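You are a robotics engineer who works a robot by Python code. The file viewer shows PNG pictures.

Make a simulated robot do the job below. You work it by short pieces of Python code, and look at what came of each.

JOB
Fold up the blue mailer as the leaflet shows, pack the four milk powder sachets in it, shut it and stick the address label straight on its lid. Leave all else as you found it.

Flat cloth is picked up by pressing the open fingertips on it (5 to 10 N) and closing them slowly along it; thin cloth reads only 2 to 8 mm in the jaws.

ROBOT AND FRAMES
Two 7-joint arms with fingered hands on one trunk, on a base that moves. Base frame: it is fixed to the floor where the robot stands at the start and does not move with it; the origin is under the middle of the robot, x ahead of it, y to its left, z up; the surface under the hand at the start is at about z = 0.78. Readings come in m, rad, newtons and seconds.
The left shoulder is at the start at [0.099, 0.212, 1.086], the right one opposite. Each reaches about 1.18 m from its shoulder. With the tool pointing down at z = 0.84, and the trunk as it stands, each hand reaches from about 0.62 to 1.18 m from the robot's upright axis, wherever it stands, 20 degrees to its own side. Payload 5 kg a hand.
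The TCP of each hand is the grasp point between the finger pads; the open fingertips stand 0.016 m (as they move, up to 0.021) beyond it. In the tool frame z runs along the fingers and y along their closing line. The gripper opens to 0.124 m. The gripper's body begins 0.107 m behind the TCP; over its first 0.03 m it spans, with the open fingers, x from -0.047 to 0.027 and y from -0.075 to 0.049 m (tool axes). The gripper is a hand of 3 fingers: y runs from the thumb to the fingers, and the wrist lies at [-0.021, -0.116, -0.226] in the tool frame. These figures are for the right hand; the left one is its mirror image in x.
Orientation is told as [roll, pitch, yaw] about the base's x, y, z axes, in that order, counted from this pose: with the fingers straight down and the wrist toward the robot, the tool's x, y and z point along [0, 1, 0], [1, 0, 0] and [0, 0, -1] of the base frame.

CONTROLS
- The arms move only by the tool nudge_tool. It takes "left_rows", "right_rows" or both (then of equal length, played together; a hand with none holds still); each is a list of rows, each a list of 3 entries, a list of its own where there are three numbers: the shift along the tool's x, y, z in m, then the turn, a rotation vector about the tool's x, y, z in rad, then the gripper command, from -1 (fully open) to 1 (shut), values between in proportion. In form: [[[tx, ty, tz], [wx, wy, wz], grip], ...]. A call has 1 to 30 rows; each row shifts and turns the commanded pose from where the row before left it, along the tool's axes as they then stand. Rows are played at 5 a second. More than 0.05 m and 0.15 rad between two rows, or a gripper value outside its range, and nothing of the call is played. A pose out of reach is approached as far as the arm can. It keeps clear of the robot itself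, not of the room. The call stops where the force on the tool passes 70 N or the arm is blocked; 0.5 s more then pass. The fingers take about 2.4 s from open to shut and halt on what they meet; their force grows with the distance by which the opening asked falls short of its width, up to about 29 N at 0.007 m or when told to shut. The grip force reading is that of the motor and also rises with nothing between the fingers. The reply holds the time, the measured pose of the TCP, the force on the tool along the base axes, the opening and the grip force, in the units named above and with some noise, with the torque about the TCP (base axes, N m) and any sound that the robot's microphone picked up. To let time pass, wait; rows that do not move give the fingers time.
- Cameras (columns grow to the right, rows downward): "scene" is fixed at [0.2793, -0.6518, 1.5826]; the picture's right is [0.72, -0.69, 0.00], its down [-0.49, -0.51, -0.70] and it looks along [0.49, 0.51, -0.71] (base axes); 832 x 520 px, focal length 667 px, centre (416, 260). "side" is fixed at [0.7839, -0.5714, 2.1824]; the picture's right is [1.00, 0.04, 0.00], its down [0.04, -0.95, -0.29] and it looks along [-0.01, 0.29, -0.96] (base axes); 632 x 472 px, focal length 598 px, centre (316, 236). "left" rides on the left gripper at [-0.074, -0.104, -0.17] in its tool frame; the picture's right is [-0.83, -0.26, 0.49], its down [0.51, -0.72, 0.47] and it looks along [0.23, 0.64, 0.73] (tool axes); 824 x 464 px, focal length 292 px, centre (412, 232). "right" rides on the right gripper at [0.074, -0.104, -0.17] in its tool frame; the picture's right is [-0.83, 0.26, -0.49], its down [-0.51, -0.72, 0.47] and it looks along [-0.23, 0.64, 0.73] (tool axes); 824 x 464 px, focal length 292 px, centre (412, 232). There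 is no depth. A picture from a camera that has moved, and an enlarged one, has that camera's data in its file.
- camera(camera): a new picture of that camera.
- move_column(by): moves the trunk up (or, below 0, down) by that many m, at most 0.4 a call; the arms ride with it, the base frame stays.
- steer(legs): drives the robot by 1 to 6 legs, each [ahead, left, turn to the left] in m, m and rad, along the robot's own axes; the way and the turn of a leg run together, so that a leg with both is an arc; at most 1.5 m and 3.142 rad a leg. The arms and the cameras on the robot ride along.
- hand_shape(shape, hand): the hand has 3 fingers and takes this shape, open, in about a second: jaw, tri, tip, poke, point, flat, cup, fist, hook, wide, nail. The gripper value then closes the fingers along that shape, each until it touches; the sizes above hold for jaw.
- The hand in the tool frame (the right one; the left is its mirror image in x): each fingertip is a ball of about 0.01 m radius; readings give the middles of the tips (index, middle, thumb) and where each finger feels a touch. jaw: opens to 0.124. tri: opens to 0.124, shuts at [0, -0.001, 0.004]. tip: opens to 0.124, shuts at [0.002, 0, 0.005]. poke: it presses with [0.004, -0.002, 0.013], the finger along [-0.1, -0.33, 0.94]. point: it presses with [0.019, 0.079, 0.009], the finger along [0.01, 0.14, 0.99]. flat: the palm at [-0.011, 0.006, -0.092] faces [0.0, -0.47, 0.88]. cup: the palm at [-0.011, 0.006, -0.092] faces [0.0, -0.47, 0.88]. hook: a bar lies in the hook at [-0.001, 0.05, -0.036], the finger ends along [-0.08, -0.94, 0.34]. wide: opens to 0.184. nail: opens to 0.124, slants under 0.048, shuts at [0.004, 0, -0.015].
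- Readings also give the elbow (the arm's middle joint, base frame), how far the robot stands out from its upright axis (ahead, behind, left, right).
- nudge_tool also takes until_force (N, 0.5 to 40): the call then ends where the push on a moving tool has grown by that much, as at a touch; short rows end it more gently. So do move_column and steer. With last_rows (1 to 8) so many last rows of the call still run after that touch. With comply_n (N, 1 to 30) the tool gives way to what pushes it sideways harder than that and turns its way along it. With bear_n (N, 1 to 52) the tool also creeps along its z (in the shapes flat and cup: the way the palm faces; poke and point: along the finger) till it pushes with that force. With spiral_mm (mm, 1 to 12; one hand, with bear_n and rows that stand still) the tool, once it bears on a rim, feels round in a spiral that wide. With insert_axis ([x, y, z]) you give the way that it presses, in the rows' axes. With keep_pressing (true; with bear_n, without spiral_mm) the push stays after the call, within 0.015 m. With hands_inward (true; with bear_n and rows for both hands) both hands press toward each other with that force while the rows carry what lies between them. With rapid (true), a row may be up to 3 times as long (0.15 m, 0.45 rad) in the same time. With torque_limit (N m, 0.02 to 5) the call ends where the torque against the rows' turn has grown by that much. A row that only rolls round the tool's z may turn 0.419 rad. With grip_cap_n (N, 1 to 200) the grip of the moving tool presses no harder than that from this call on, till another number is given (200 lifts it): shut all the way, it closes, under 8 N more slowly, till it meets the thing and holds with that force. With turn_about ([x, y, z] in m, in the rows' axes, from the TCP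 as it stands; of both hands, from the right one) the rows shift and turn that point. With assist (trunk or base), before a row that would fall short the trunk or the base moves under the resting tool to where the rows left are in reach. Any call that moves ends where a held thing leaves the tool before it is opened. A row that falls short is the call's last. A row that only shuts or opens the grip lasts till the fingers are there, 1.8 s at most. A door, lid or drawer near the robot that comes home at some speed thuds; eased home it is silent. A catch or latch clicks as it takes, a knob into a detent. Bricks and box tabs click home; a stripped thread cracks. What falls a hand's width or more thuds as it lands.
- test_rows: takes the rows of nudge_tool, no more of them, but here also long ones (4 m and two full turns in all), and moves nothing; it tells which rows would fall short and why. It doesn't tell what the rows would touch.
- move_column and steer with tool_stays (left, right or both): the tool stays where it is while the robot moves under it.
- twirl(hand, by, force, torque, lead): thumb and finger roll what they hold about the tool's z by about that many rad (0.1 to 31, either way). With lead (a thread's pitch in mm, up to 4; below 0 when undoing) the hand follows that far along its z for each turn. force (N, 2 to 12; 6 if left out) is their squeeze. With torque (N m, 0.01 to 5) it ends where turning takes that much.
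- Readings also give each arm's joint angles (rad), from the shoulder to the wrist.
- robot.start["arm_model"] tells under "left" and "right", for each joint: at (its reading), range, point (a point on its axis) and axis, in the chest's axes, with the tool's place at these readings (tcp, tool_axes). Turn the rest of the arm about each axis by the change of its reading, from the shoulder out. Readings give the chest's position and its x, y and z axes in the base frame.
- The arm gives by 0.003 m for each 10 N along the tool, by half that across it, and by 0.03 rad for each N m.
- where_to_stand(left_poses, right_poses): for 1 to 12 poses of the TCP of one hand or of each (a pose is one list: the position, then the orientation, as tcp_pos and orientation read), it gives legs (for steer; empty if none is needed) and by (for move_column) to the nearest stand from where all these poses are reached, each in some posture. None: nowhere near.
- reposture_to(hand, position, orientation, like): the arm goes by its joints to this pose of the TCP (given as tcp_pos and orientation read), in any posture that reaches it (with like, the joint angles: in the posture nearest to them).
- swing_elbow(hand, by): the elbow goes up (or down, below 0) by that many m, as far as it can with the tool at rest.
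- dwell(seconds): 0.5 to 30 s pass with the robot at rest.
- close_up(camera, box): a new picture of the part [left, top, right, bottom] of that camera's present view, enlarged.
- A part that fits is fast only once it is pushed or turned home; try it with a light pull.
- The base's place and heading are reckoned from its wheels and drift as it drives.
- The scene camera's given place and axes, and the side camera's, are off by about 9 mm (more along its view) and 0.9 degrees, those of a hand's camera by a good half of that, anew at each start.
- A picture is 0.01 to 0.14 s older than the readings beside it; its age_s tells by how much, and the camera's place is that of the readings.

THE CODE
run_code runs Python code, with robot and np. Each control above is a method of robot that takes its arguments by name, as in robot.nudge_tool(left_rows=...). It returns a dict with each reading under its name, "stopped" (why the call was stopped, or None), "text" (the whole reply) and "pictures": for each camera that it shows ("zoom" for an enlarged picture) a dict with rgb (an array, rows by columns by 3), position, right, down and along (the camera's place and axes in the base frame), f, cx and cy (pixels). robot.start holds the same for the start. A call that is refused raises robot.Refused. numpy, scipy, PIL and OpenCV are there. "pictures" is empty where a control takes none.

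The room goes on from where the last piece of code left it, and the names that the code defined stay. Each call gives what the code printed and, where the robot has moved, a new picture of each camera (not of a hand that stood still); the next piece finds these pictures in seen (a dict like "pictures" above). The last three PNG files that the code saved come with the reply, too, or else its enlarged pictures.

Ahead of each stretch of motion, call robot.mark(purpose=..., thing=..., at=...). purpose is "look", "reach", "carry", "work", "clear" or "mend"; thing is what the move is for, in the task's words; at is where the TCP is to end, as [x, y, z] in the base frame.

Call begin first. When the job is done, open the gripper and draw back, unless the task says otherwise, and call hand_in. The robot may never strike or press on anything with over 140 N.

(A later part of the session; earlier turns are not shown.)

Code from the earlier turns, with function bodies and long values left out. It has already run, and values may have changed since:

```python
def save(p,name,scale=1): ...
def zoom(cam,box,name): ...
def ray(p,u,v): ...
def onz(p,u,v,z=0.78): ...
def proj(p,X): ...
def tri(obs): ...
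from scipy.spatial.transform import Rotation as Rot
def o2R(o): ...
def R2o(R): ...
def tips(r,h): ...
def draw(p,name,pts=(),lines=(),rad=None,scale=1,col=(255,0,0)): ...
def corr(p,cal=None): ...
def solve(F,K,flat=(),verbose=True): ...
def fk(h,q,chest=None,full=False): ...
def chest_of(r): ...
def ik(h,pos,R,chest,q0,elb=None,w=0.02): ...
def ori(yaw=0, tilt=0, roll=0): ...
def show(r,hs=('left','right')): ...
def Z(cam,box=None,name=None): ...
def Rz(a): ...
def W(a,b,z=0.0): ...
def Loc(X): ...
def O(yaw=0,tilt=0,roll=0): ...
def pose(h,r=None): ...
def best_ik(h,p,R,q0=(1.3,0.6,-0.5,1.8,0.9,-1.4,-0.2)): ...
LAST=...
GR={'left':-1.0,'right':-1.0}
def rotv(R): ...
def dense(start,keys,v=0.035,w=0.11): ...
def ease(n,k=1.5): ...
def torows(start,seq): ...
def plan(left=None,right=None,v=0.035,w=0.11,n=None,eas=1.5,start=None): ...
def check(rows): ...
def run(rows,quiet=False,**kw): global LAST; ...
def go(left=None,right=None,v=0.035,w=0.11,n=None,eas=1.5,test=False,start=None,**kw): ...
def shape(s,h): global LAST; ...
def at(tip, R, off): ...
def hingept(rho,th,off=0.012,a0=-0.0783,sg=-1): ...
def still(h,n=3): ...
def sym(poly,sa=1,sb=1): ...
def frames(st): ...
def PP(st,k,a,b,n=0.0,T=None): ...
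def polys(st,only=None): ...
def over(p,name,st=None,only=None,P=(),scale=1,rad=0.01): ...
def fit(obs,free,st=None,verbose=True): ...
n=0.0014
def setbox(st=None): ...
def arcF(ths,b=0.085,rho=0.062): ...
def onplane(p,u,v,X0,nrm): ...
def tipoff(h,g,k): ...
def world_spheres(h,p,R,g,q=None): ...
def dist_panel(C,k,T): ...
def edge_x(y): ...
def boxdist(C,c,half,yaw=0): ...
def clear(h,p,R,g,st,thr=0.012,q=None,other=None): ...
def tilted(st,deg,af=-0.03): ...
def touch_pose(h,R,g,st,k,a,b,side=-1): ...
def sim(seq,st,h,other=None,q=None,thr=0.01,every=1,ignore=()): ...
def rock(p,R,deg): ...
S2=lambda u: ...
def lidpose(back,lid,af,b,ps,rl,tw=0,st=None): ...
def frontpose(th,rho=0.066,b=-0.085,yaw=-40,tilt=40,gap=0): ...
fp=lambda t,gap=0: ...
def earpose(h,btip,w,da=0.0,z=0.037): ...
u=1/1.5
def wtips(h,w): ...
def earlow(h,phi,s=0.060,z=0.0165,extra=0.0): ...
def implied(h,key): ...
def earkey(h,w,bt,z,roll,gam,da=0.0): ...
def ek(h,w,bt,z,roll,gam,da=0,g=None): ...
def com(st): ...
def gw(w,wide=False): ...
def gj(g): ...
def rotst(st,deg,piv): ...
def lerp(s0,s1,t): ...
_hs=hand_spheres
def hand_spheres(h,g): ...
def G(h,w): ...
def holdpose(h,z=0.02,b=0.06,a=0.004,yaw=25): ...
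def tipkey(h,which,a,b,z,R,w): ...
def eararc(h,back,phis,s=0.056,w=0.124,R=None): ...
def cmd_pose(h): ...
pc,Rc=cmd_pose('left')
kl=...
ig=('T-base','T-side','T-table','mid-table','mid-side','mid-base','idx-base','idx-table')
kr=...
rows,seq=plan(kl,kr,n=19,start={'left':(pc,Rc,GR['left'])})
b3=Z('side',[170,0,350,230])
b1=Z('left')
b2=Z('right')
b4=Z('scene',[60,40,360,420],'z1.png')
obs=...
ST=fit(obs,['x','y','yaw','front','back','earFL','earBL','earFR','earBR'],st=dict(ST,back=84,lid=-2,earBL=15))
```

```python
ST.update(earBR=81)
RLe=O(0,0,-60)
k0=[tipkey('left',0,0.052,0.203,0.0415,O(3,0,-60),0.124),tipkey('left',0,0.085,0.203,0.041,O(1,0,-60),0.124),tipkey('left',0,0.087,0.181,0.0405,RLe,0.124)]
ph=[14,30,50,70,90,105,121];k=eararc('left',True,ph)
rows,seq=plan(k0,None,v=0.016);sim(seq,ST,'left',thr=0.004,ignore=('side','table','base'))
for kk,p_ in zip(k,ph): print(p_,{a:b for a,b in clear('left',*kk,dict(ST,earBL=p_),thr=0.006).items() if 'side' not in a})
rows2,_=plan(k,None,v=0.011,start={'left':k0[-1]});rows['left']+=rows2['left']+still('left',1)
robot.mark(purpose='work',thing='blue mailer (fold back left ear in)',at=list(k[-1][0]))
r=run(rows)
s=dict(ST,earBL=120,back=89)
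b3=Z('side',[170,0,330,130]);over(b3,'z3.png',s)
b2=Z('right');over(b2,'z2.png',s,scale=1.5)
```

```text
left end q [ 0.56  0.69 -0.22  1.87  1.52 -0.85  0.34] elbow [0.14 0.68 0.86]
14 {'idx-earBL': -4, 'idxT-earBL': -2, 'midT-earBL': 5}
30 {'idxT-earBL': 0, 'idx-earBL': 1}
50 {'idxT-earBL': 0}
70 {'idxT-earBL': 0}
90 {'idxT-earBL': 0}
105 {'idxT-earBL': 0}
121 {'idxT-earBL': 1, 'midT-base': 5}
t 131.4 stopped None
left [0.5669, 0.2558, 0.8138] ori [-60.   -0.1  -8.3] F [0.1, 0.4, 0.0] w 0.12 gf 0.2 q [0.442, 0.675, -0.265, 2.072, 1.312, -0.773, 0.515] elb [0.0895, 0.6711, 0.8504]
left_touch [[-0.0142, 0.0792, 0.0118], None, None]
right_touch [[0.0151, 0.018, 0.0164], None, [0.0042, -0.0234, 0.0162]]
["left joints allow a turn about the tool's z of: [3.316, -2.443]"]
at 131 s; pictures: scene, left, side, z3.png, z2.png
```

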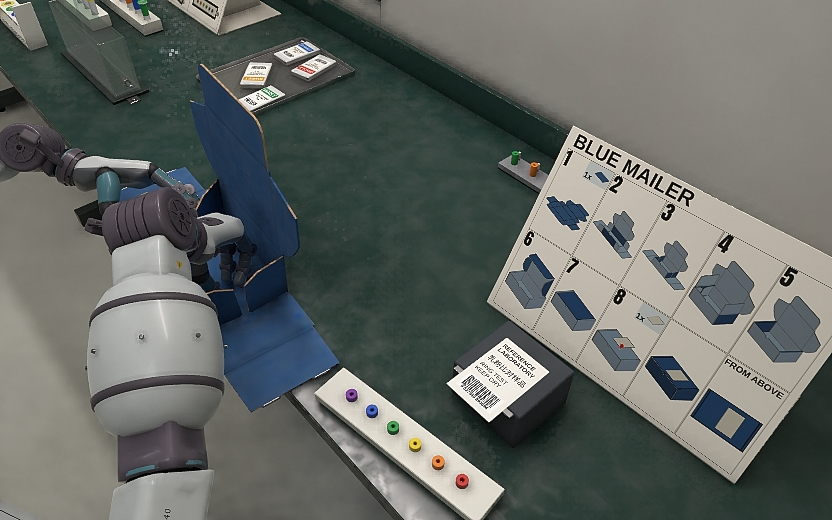

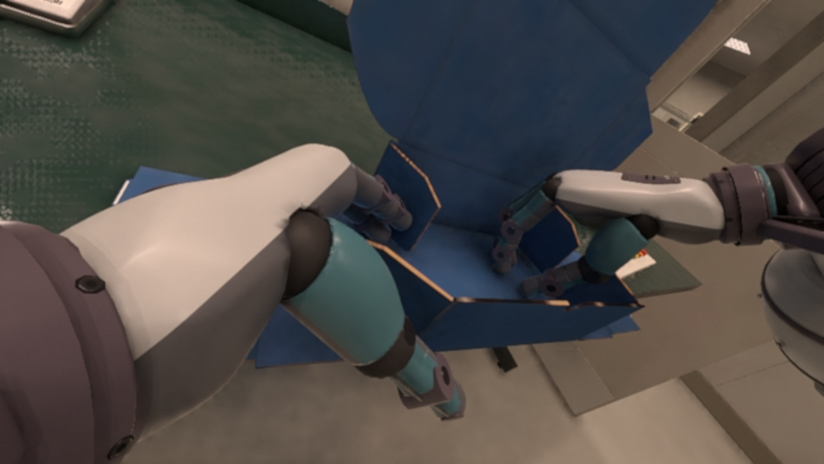

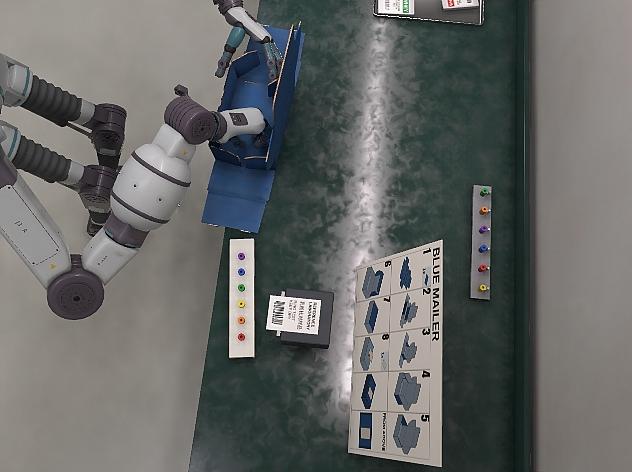

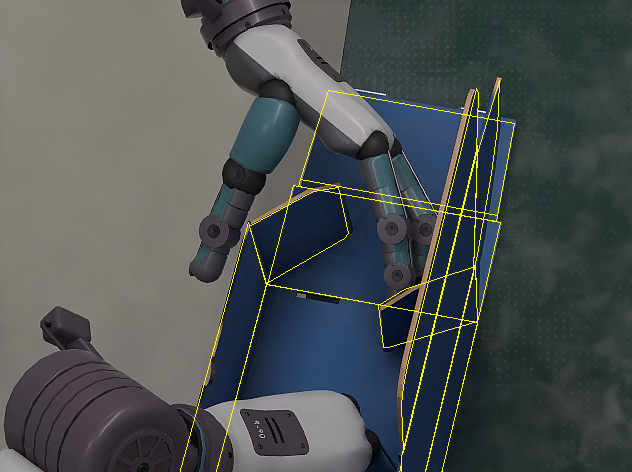

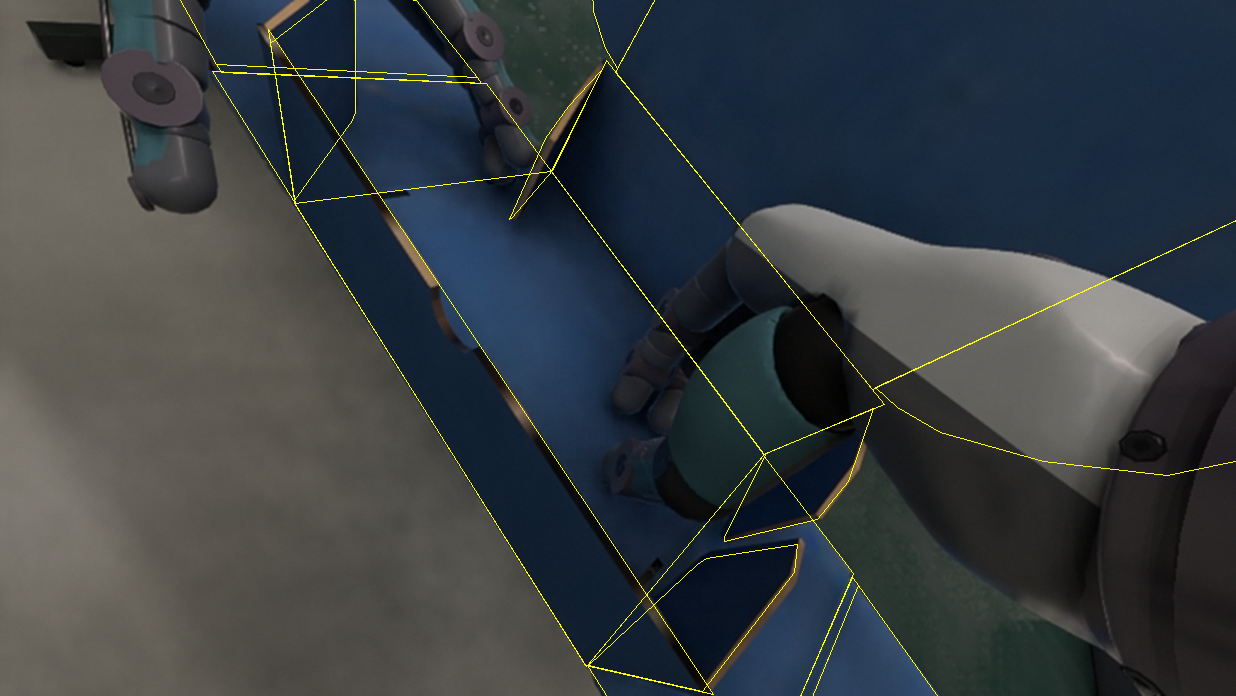

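```python
k0=[tipkey('left',0,0.024,0.135,0.0405,RLe,0.124),tipkey('left',0,0.05,0.172,0.0405,RLe,0.124),tipkey('left',2,-0.056,0.177,0.034,RLe,0.124)]
ph=[45,70,90,105,121];k=eararc('left',False,ph)
ST.update(earBL=86,back=88)
rows,seq=plan(k0,None,v=0.02)
rows2,_=plan(k,None,v=0.011,start={'left':k0[-1]});rows['left']+=rows2['left']+still('left',1)
robot.mark(purpose='work',thing='blue mailer (fold front left ear in)',at=list(k[-1][0]))
r=run(rows)
s=dict(ST,earFL=120)
b3=Z('side',[170,0,330,130]);over(b3,'z3.png',s)
b2=Z('right');over(b2,'z2.png',s,scale=1.5)
```

```text
t 135.8 stopped None
left [0.6572, 0.2364, 0.814] ori [-59.9  -0.2  -9.1] F [1.6, 1.2, 0.0] w 0.119 gf 0.1 q [0.665, 0.595, -0.36, 1.876, 1.33, -0.82, 0.487] elb [0.1761, 0.6387, 0.8412]
left_touch [None, None, [-0.005, -0.0838, 0.0084]]
right_touch [[0.015, 0.0165, 0.0159], None, [0.0044, -0.023, 0.016]]
["left joints allow a turn about the tool's z of: [3.316, -2.618]"]
at 136 s; pictures: scene, left, side, z3.png, z2.png
```

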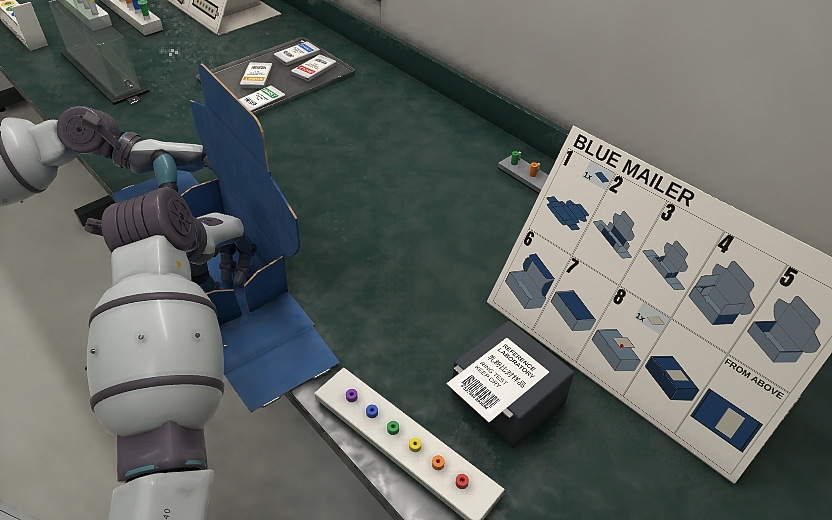

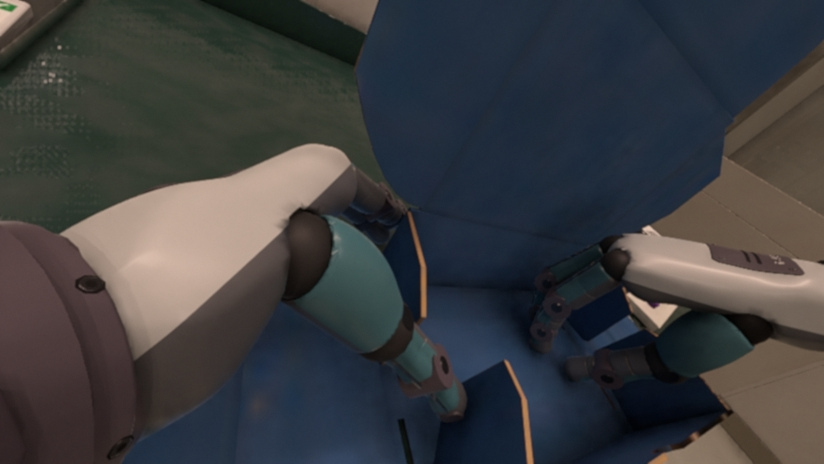

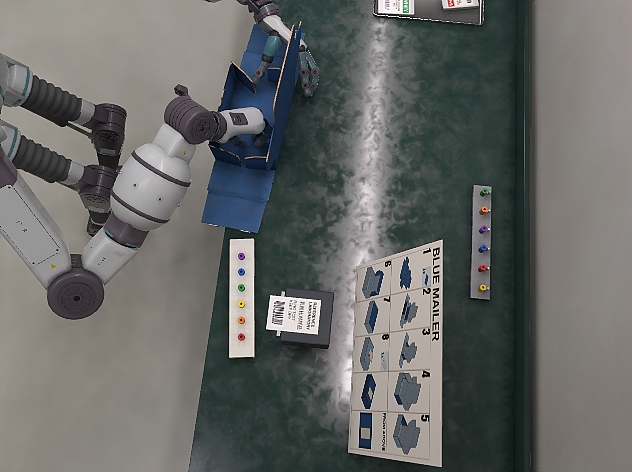

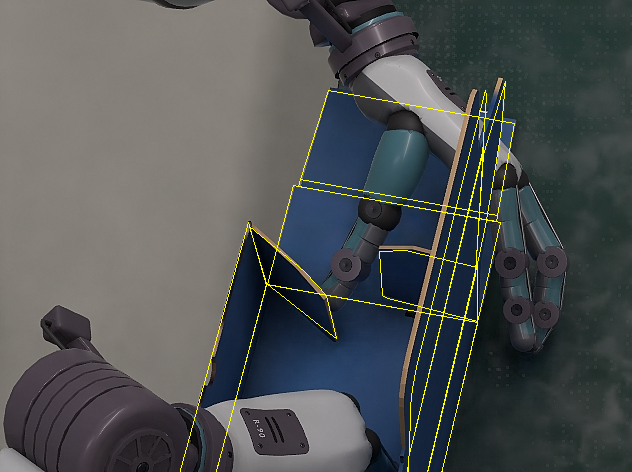

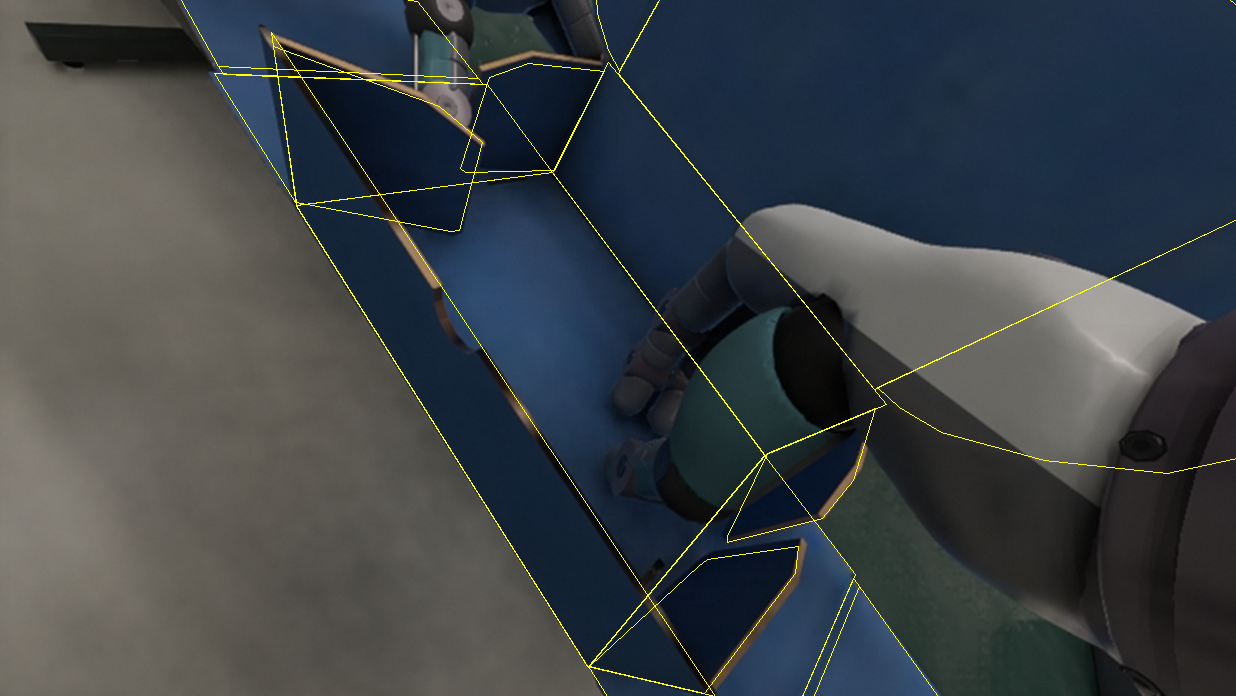

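```python
import inspect
ps=Z('scene',None,'z1.png'); pd=Z('side',None,'z2.png'); pl=Z('left',None,'z3.png')
```

```text
at 136 s; pictures: z1.png, z2.png, z3.png
```

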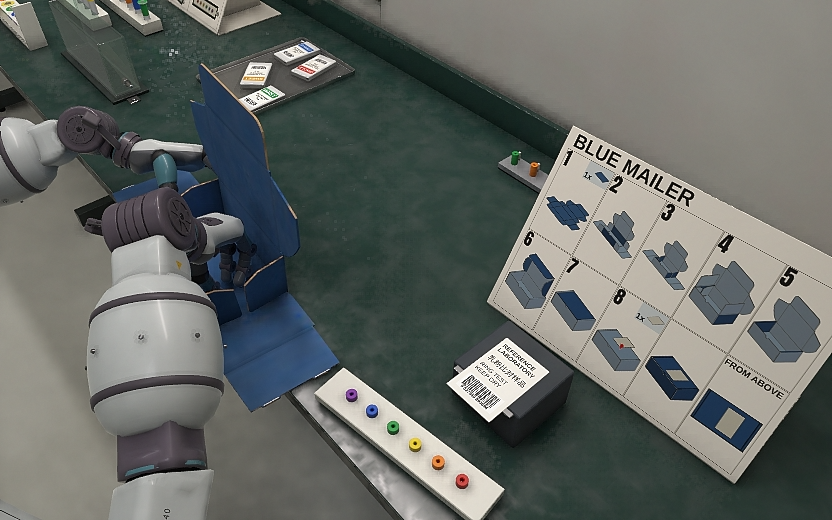

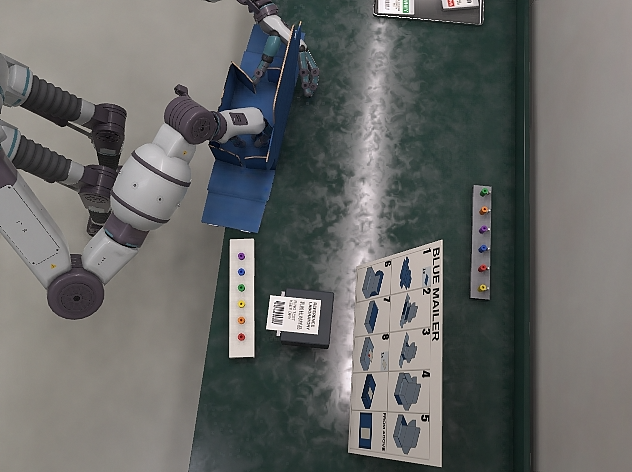

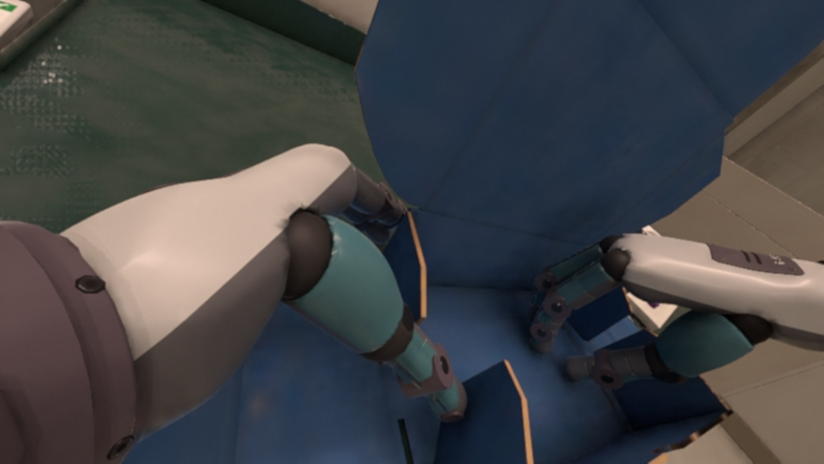

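```python
show(LAST)
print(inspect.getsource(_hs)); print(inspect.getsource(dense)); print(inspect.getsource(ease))
S0=dict(ST);S0['earFL']=86
RLe=O(0,0,-60)
def sidept(th,rho,off=0.0114,sb=1):
    t=np.radians(th);return sb*(0.1185+rho*np.cos(t)+off*np.sin(t)),0.0012+rho*np.sin(t)-off*np.cos(t)
for yaw,tilt,w in[(-45,54,0.124),(-35,54,0.124),(-25,55,0.124),(-45,60,0.124),(-35,60,0.124)]:
    R=O(yaw,tilt);print('---',yaw,tilt,w)
    q=np.array(LAST['left_joint angles'])
    o=world_spheres('right',*pose('right'),GR['right'],LAST['right_joint angles'])
    for th,a in[(0,-0.069),(15,-0.06),(30,-0.058),(50,-0.058),(70,-0.058),(85,-0.058)]:
        b,z=sidept(th,0.065);p,R_,g=tipkey('left',2,a,b,z,R,w);s=dict(S0);s['sideL']=th
        q,e,er,P=ik('left',p,R,chest_of(LAST),q)
        print(th,np.round(p,3),round(e,4),round(er,3),np.round(q,2),clear('left',p,R,g,s,0.015,q,o))
```

```text
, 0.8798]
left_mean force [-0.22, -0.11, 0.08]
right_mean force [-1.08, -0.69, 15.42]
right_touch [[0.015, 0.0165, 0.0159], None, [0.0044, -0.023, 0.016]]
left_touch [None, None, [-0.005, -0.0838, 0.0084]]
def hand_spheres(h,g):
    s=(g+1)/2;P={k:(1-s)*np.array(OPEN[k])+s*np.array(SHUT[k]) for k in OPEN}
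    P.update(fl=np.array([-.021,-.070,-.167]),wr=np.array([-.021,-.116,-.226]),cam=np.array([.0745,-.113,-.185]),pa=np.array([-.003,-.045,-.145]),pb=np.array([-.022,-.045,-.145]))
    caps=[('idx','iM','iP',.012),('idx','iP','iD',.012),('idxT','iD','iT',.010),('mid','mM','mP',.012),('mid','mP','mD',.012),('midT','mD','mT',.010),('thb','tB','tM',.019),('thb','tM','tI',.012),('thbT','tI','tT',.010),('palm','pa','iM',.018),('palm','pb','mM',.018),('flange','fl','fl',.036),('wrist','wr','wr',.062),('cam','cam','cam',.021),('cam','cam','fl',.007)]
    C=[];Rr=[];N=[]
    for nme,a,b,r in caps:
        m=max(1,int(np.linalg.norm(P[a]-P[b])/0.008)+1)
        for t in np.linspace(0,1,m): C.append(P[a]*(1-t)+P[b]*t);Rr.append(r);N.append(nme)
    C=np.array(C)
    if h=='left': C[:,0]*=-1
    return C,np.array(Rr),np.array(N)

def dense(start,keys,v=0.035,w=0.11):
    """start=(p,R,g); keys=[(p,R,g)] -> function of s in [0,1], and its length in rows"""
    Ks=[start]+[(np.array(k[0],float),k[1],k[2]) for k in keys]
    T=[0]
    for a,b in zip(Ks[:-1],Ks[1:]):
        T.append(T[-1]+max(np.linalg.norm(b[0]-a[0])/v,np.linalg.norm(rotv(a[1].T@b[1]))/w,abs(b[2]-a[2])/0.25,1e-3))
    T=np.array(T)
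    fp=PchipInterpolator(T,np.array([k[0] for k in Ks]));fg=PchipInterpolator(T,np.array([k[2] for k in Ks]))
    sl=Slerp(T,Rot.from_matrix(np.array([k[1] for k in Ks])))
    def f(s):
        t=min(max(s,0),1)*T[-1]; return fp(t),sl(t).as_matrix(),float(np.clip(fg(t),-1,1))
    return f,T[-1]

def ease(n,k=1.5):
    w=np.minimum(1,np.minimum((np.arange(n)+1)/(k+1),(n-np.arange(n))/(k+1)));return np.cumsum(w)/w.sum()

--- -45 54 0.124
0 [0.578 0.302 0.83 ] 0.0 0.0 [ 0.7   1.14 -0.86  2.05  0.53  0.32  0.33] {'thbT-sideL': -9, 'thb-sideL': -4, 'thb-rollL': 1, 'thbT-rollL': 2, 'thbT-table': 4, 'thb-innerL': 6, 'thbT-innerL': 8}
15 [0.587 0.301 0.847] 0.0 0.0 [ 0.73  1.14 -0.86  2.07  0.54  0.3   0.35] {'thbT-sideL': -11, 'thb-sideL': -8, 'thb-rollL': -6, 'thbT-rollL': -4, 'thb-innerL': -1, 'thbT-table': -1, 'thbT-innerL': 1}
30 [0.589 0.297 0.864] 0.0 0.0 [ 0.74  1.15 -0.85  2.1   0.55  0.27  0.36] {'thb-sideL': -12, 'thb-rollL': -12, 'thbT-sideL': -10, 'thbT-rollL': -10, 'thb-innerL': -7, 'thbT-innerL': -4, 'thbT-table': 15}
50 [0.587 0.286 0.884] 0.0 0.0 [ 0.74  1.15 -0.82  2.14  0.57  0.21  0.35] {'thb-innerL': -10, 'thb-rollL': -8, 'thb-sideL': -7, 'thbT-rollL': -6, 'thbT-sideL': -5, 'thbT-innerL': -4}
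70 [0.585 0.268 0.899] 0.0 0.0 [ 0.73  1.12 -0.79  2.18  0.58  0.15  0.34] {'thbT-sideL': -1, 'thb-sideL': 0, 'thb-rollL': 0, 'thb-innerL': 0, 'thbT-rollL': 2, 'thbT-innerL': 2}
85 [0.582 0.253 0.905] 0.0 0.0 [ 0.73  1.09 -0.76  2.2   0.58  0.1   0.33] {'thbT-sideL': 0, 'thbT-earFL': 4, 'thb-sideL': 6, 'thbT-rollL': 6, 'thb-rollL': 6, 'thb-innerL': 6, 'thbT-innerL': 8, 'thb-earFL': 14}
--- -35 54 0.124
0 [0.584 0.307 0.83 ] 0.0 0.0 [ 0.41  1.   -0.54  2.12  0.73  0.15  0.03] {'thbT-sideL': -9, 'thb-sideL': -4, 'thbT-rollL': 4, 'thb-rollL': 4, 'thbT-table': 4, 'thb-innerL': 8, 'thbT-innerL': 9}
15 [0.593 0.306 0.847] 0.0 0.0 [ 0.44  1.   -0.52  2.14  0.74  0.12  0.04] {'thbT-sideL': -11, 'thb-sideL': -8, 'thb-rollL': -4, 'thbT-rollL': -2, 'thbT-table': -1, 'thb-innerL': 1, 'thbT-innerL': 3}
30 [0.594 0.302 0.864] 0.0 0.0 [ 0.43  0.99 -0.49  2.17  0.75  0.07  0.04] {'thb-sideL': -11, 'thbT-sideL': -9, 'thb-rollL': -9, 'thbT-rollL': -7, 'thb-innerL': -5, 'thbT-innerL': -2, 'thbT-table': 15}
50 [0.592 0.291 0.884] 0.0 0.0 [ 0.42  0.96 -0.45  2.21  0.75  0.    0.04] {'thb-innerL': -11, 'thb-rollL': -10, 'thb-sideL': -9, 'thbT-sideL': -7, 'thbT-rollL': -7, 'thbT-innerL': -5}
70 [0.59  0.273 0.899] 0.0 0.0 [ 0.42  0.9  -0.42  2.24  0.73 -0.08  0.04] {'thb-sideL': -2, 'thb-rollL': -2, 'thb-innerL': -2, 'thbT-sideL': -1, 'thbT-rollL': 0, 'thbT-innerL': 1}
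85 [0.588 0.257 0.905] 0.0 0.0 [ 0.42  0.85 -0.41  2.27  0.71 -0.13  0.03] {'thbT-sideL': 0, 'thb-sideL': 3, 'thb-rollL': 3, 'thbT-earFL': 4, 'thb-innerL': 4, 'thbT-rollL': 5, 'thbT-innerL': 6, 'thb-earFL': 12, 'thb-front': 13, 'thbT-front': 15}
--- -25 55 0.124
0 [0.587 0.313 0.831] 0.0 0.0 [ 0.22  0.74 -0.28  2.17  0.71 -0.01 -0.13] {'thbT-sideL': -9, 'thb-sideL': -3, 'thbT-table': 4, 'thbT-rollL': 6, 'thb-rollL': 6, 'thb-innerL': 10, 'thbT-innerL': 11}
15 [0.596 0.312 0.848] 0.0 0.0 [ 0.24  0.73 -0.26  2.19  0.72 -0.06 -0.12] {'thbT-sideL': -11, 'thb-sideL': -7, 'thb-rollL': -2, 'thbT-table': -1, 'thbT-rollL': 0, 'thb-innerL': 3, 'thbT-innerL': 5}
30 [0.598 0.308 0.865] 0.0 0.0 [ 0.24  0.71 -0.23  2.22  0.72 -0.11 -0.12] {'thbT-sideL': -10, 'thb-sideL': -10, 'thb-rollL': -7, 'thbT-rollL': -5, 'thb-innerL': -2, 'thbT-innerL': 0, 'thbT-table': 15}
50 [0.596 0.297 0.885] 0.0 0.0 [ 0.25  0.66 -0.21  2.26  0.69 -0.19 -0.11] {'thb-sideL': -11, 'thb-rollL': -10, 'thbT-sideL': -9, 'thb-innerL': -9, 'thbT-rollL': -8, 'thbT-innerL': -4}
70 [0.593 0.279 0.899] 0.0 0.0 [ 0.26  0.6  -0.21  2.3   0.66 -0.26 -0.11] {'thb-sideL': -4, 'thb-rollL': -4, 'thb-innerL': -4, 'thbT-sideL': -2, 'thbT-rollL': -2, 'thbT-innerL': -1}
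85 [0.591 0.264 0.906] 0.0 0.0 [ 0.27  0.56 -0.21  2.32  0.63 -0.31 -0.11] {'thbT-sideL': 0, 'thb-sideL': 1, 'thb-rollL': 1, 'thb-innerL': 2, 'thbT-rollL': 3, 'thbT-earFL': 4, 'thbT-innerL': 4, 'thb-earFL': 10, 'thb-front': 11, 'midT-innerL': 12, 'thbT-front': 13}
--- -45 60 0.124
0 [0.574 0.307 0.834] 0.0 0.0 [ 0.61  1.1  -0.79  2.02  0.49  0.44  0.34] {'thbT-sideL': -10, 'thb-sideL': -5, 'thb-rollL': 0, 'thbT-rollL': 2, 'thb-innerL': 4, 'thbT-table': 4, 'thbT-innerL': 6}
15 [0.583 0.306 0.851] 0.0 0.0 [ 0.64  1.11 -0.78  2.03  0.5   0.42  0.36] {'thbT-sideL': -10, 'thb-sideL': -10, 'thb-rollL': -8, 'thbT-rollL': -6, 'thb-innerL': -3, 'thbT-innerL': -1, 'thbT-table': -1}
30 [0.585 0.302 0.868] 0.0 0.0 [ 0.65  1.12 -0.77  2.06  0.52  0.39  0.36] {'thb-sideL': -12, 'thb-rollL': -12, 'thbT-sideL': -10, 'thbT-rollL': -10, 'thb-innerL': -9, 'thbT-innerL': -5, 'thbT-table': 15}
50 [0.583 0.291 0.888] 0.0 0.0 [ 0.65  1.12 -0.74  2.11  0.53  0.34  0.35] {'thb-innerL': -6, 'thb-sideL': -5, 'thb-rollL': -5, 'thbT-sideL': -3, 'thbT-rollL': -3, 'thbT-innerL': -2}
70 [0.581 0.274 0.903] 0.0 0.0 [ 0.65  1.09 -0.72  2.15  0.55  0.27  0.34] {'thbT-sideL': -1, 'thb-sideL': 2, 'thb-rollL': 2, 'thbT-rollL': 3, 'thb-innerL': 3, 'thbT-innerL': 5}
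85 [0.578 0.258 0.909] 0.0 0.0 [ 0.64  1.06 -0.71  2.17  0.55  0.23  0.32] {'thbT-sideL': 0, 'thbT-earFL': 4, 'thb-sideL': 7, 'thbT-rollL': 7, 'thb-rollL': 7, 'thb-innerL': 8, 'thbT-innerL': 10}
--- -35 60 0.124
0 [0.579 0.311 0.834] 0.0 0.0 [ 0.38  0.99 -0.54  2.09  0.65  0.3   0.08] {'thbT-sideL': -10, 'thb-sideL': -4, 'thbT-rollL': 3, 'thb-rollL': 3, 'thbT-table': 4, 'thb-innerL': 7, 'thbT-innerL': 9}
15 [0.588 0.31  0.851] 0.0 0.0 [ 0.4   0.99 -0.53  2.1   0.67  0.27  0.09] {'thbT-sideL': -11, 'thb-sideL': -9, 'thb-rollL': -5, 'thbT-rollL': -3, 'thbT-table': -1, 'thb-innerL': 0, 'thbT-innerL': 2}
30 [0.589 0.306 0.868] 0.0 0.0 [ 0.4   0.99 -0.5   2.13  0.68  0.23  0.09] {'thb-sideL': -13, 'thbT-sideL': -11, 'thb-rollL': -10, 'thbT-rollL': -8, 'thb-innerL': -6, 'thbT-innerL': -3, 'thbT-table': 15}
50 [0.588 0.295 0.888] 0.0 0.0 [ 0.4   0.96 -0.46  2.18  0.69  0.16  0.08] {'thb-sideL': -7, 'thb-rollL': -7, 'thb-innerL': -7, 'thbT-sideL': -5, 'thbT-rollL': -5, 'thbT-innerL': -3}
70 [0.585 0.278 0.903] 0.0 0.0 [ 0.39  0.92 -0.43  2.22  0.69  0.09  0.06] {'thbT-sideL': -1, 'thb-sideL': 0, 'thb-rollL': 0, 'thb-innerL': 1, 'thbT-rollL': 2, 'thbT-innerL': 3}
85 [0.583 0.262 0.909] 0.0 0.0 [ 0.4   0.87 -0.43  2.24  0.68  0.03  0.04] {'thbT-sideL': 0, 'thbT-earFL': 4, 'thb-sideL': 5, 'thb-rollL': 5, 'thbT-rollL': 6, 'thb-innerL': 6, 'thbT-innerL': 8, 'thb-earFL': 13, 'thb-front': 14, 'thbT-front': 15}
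at 136 s; pictures: none, as the robot has not moved
```

```python
def ft_key(h,Fc,Tc=None,tilt=None,w=None,a=0.0,yaw=90):
    """finger/thumb tip centres in (|b|,z); hand yawed across the side wall"""
    sb=1 if h=='left' else -1
    if Tc is not None:
        d=np.array(Fc)-np.array(Tc);w=np.linalg.norm(d)-0.02;tilt=np.degrees(np.arctan2(d[1],-d[0]))
    R=O(-sb*yaw,tilt);off=wtips(h,w)[:2].mean(0)
    return at(W(a,sb*Fc[0],Fc[1]),R,off),R,G(h,w)
def scoop_keys(h,a0,tilt=54,yaw=45,end=84):
    sb=1 if h=='left' else -1;R=O(-sb*yaw,tilt);K=[]
    for th,a in[(0,a0),(18,a0+0.002),(36,-0.059),(55,-0.058),(72,-0.058),(end,-0.058)]:
        b,z=sidept(th,0.065,sb=sb);K.append(tipkey(h,2,a,b,z-(0.001 if th==0 else 0),R,0.124))
    return K
Rs=O(-45,54)
K1=[tipkey('left',2,-0.024,0.14,0.036,RLe,0.124),tipkey('left',2,-0.04,0.175,0.045,O(0,0,-58),0.124),
    tipkey('left',2,-0.085,0.215,0.05,Rot.from_matrix(RLe).as_matrix()@Rot.from_rotvec(0.5*rotv(RLe.T@Rs)).as_matrix(),0.124),
    tipkey('left',2,-0.112,0.2,0.012,Rs,0.124),tipkey('left',2,-0.10,0.188,-0.011,Rs,0.124)]
rows,seq=plan(K1,None,v=0.03)
print(len(rows['left']))
q=sim(seq,S0,'left',thr=0.012)
check(rows)
```

```text
17
left 0 [0.661 0.248 0.814]  {'thbT-earFL': -8, 'thb-earFL': -4, 'midT-table': 8}
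left 1 [0.664 0.271 0.816]  {'thbT-earFL': 2, 'midT-table': 10}
left end q [ 0.19  0.43  0.06  2.1   1.81 -0.78 -1.28] elbow [-0.02  0.58  0.8 ]
17 rows: every row is in reach
left fingertips at the last pose, as now bent (base frame): [[0.567, 0.269, 0.885], [0.589, 0.282, 0.886], [0.522, 0.342, 0.772]]
at 136 s; pictures: scene, side
```

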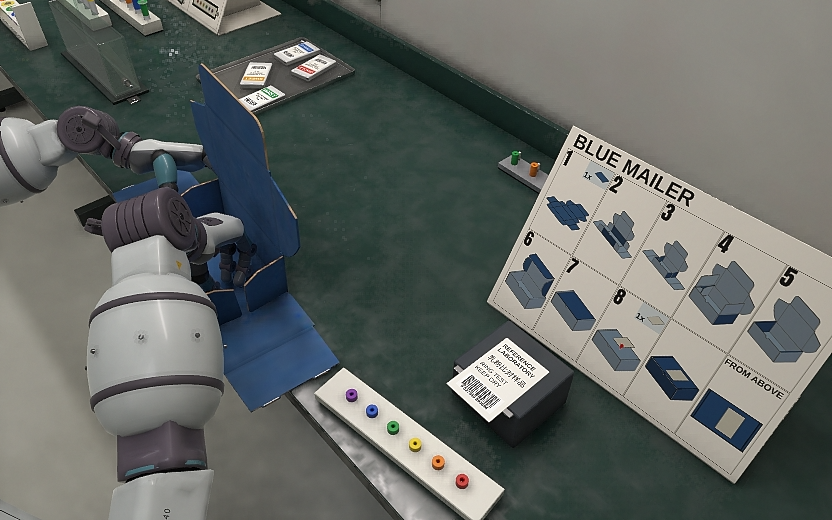

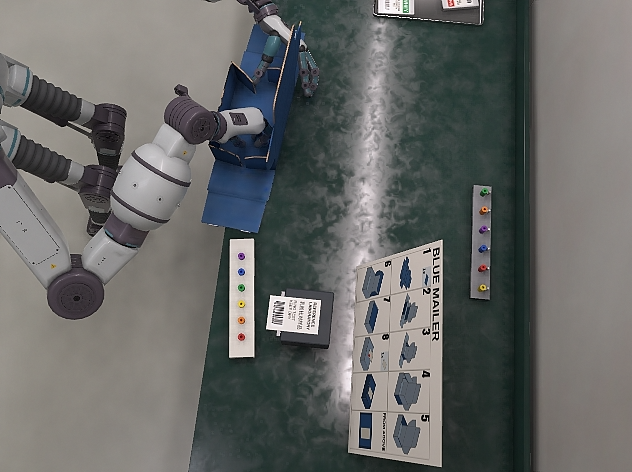

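```python
robot.mark(purpose='reach',thing='left side wall of the mailer',at=list(map(float,K1[-1][0])))
r=run(rows)
ST['earFL']=86
pl=Z('left');over(pl,'z1.png',ST,P=list(tips(LAST,'left')),scale=1.5)
pd=Z('side',[170,0,340,170]);over(pd,'z2.png',ST,P=list(tips(LAST,'left')))
print(np.round([Loc(t) for t in tips(LAST,'left')],4))
```

```text
t 136.5 stopped stopped in row 2 (right hand): the held thing left the tool; the commanded pose is now the measured one
left [0.6571, 0.236, 0.8151] ori [-59.9  -0.1  -9. ] F [0.4, 0.9, -0.1] w 0.1191 gf 0.1 q [0.665, 0.597, -0.36, 1.878, 1.33, -0.82, 0.489] elb [0.1802, 0.6373, 0.8393]
left_touch [None, None, [-0.0047, -0.0848, 0.0086]]
right_touch [[0.0133, 0.0173, 0.0166], None, [0.004, -0.0231, 0.0157]]
["left joints allow a turn about the tool's z of: [3.316, -2.618]", 'stopped in row 2 (right hand): the held thing left the tool; the commanded pose is now the measured one']
[[ 0.1165  0.0924  0.0406]
 [ 0.1204  0.1037  0.0194]
 [-0.0239  0.0996  0.0347]]
at 136 s; pictures: scene, side, z1.png, z2.png
```

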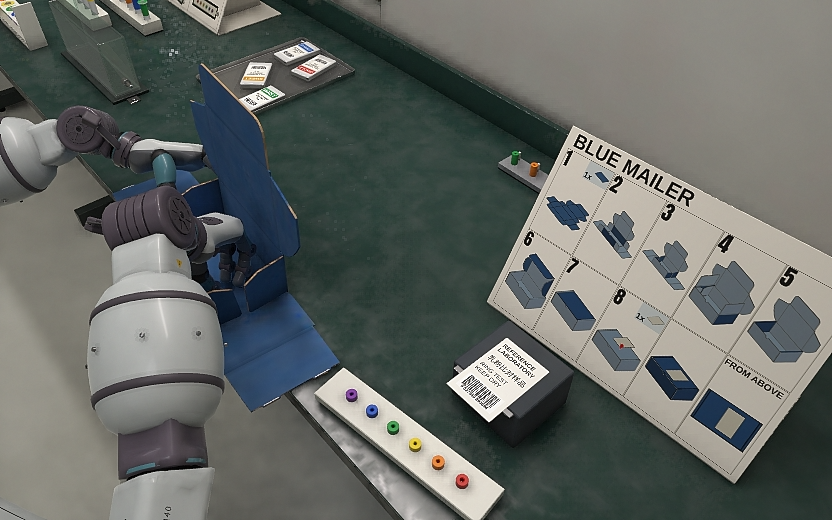

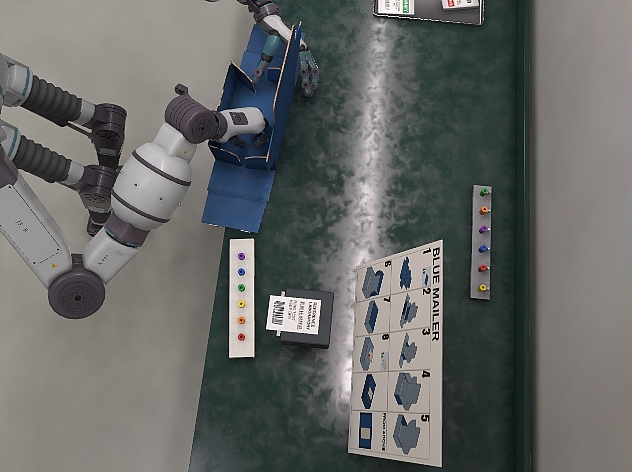

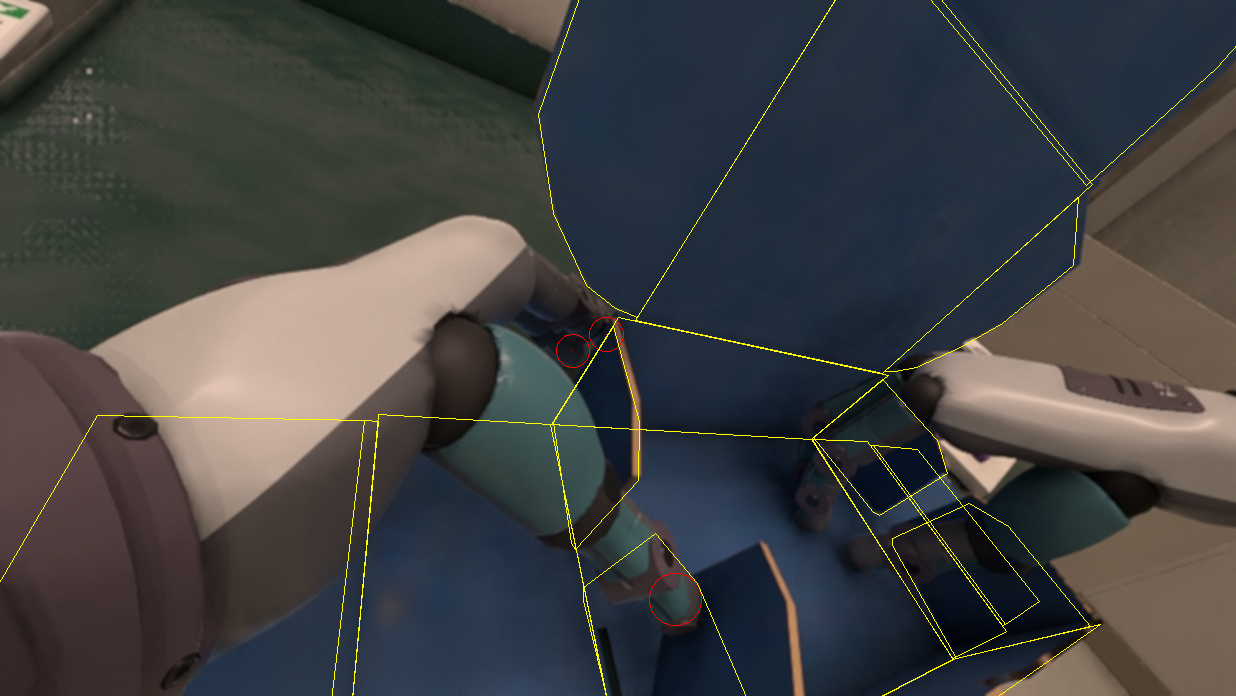

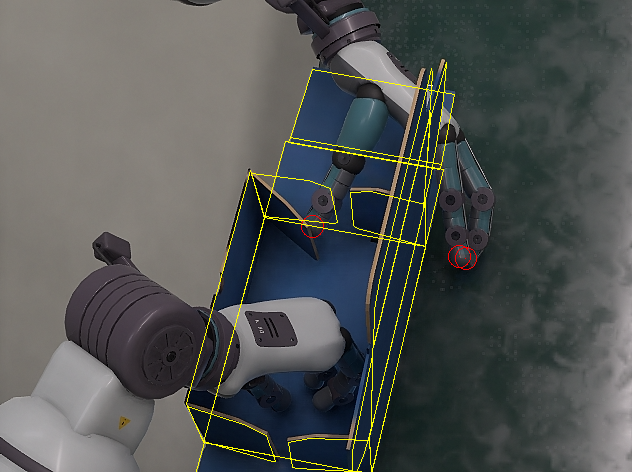

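```python
print(r['text'])
print(np.round([Loc(t) for t in tips(LAST,'right')],4))
pr=Z('right');over(pr,'z1.png',ST,P=list(tips(LAST,'right')),scale=1.5)
```

```text
clock: 136.5
left_tcp_pos: [0.6571, 0.236, 0.8151]
left_orientation: [-1.046, -0.001, -0.157]
left_ft_force: [0.4, 0.9, -0.1]
left_wrist_torque: [-0.01, 0.04, -0.1]
left_width: 0.1191
left_finger_force: 0.1
left_shape: wide
left_fingertips: [[-0.0086, 0.0688, 0.004], [0.0154, 0.0726, 0.0048], [-0.0007, -0.0717, 0.0018]]
left_touch: [-, -, [-0.0047, -0.0848, 0.0086]]
left_joint angles: [0.665, 0.597, -0.36, 1.878, 1.33, -0.82, 0.489]
left_elbow: [0.1802, 0.6373, 0.8393]
right_tcp_pos: [0.5838, 0.0868, 0.7979]
right_orientation: [0.008, 0.008, 0.397]
right_ft_force: [-1.9, -0.6, 22.8]
right_still pressing with: 24
right_wrist_torque: [-0.09, 0.48, 0.02]
right_width: 0.0166
right_finger_force: 0.1
right_shape: wide
right_fingertips: [[0.0079, 0.0166, 0.0041], [-0.014, 0.0178, 0.0056], [-0.001, -0.0189, 0.0023]]
right_touch: [[0.0133, 0.0173, 0.0166], -, [0.004, -0.0231, 0.0157]]
right_joint angles: [0.887, 0.675, -0.728, 2.234, 0.483, -1.415, 0.586]
right_elbow: [0.2486, -0.3245, 0.8833]
left joints allow a turn about the tool's z of: [3.316, -2.618]
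trunk travel left (down, up): [-0.425, 0.138]
robot x, y, heading: [0.0008, 0.17, -0.004]
stands out: [0.76, 0.263, 0.563, 0.586]
chest position: [0.0532, 0.17, 1.2405]
chest axes: [[0.8848, -0.0013, -0.466], [0.0015, 1.0, 0.0], [0.466, -0.0007, 0.8848]]
stopped in row 2 (right hand): the held thing left the tool; the commanded pose is now the measured one
[[ 0.0073 -0.0422  0.0137]
 [ 0.0196 -0.0603  0.012 ]
 [-0.0185 -0.0682  0.0157]]
at 136 s; pictures: z1.png
```

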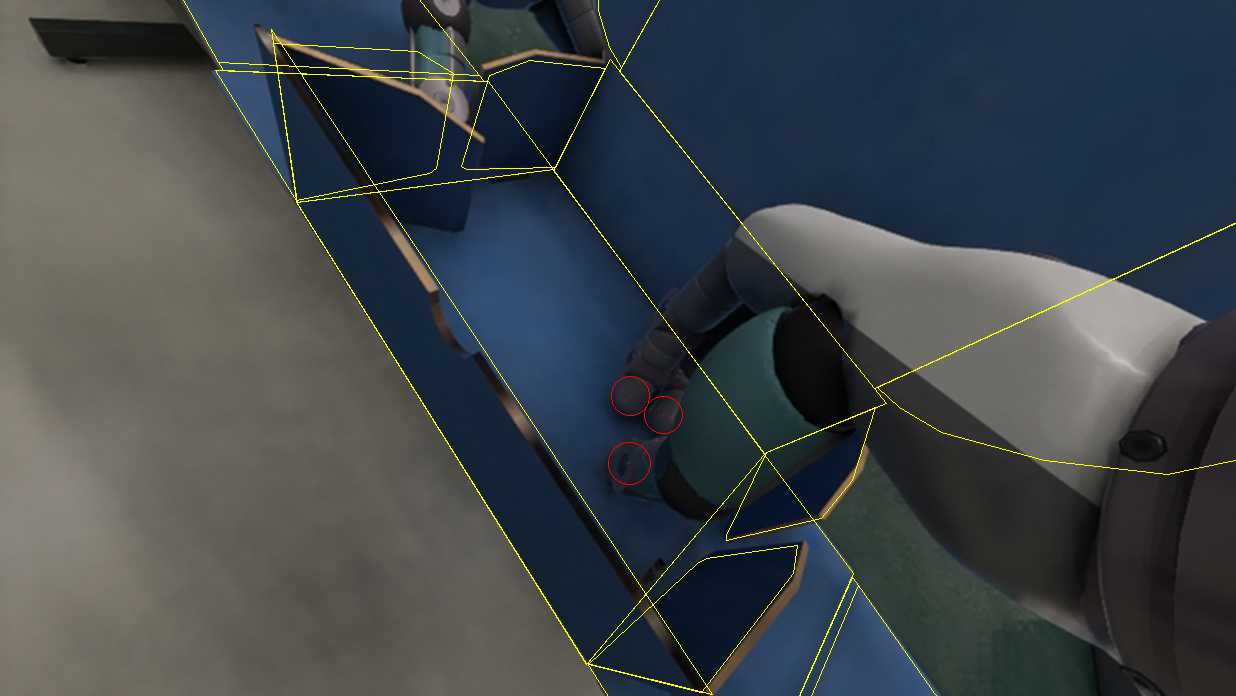

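```python
r=go(K1,None,v=0.03)
pl=Z('left');over(pl,'z1.png',ST,P=list(tips(LAST,'left')),scale=1.5)
pd=Z('side',[170,0,340,170]);over(pd,'z2.png',ST,P=list(tips(LAST,'left')))
print(np.round([Loc(t) for t in tips(LAST,'left')],4), LAST['right_ft_force'])
```

```text
t 140.4 stopped None
left [0.5485, 0.3114, 0.8311] ori [  0.2 -54.1 -53.9] F [0.4, -0.4, 1.0] w 0.1238 gf 0.0 q [0.194, 0.447, 0.054, 2.101, 1.834, -0.771, -1.292] elb [-0.0141, 0.5897, 0.8067]
right_touch [[0.0131, 0.0186, 0.0161], None, [0.0054, -0.0229, 0.0164]]
["left joints allow a turn about the tool's z of: [4.538, -1.047]"]
[[-0.0463  0.1224  0.1045]
 [-0.0272  0.1372  0.1072]
 [-0.0994  0.1884 -0.0088]] [-1.4, -2.2, 23.7]
at 140 s; pictures: scene, left, side, z1.png, z2.png
```

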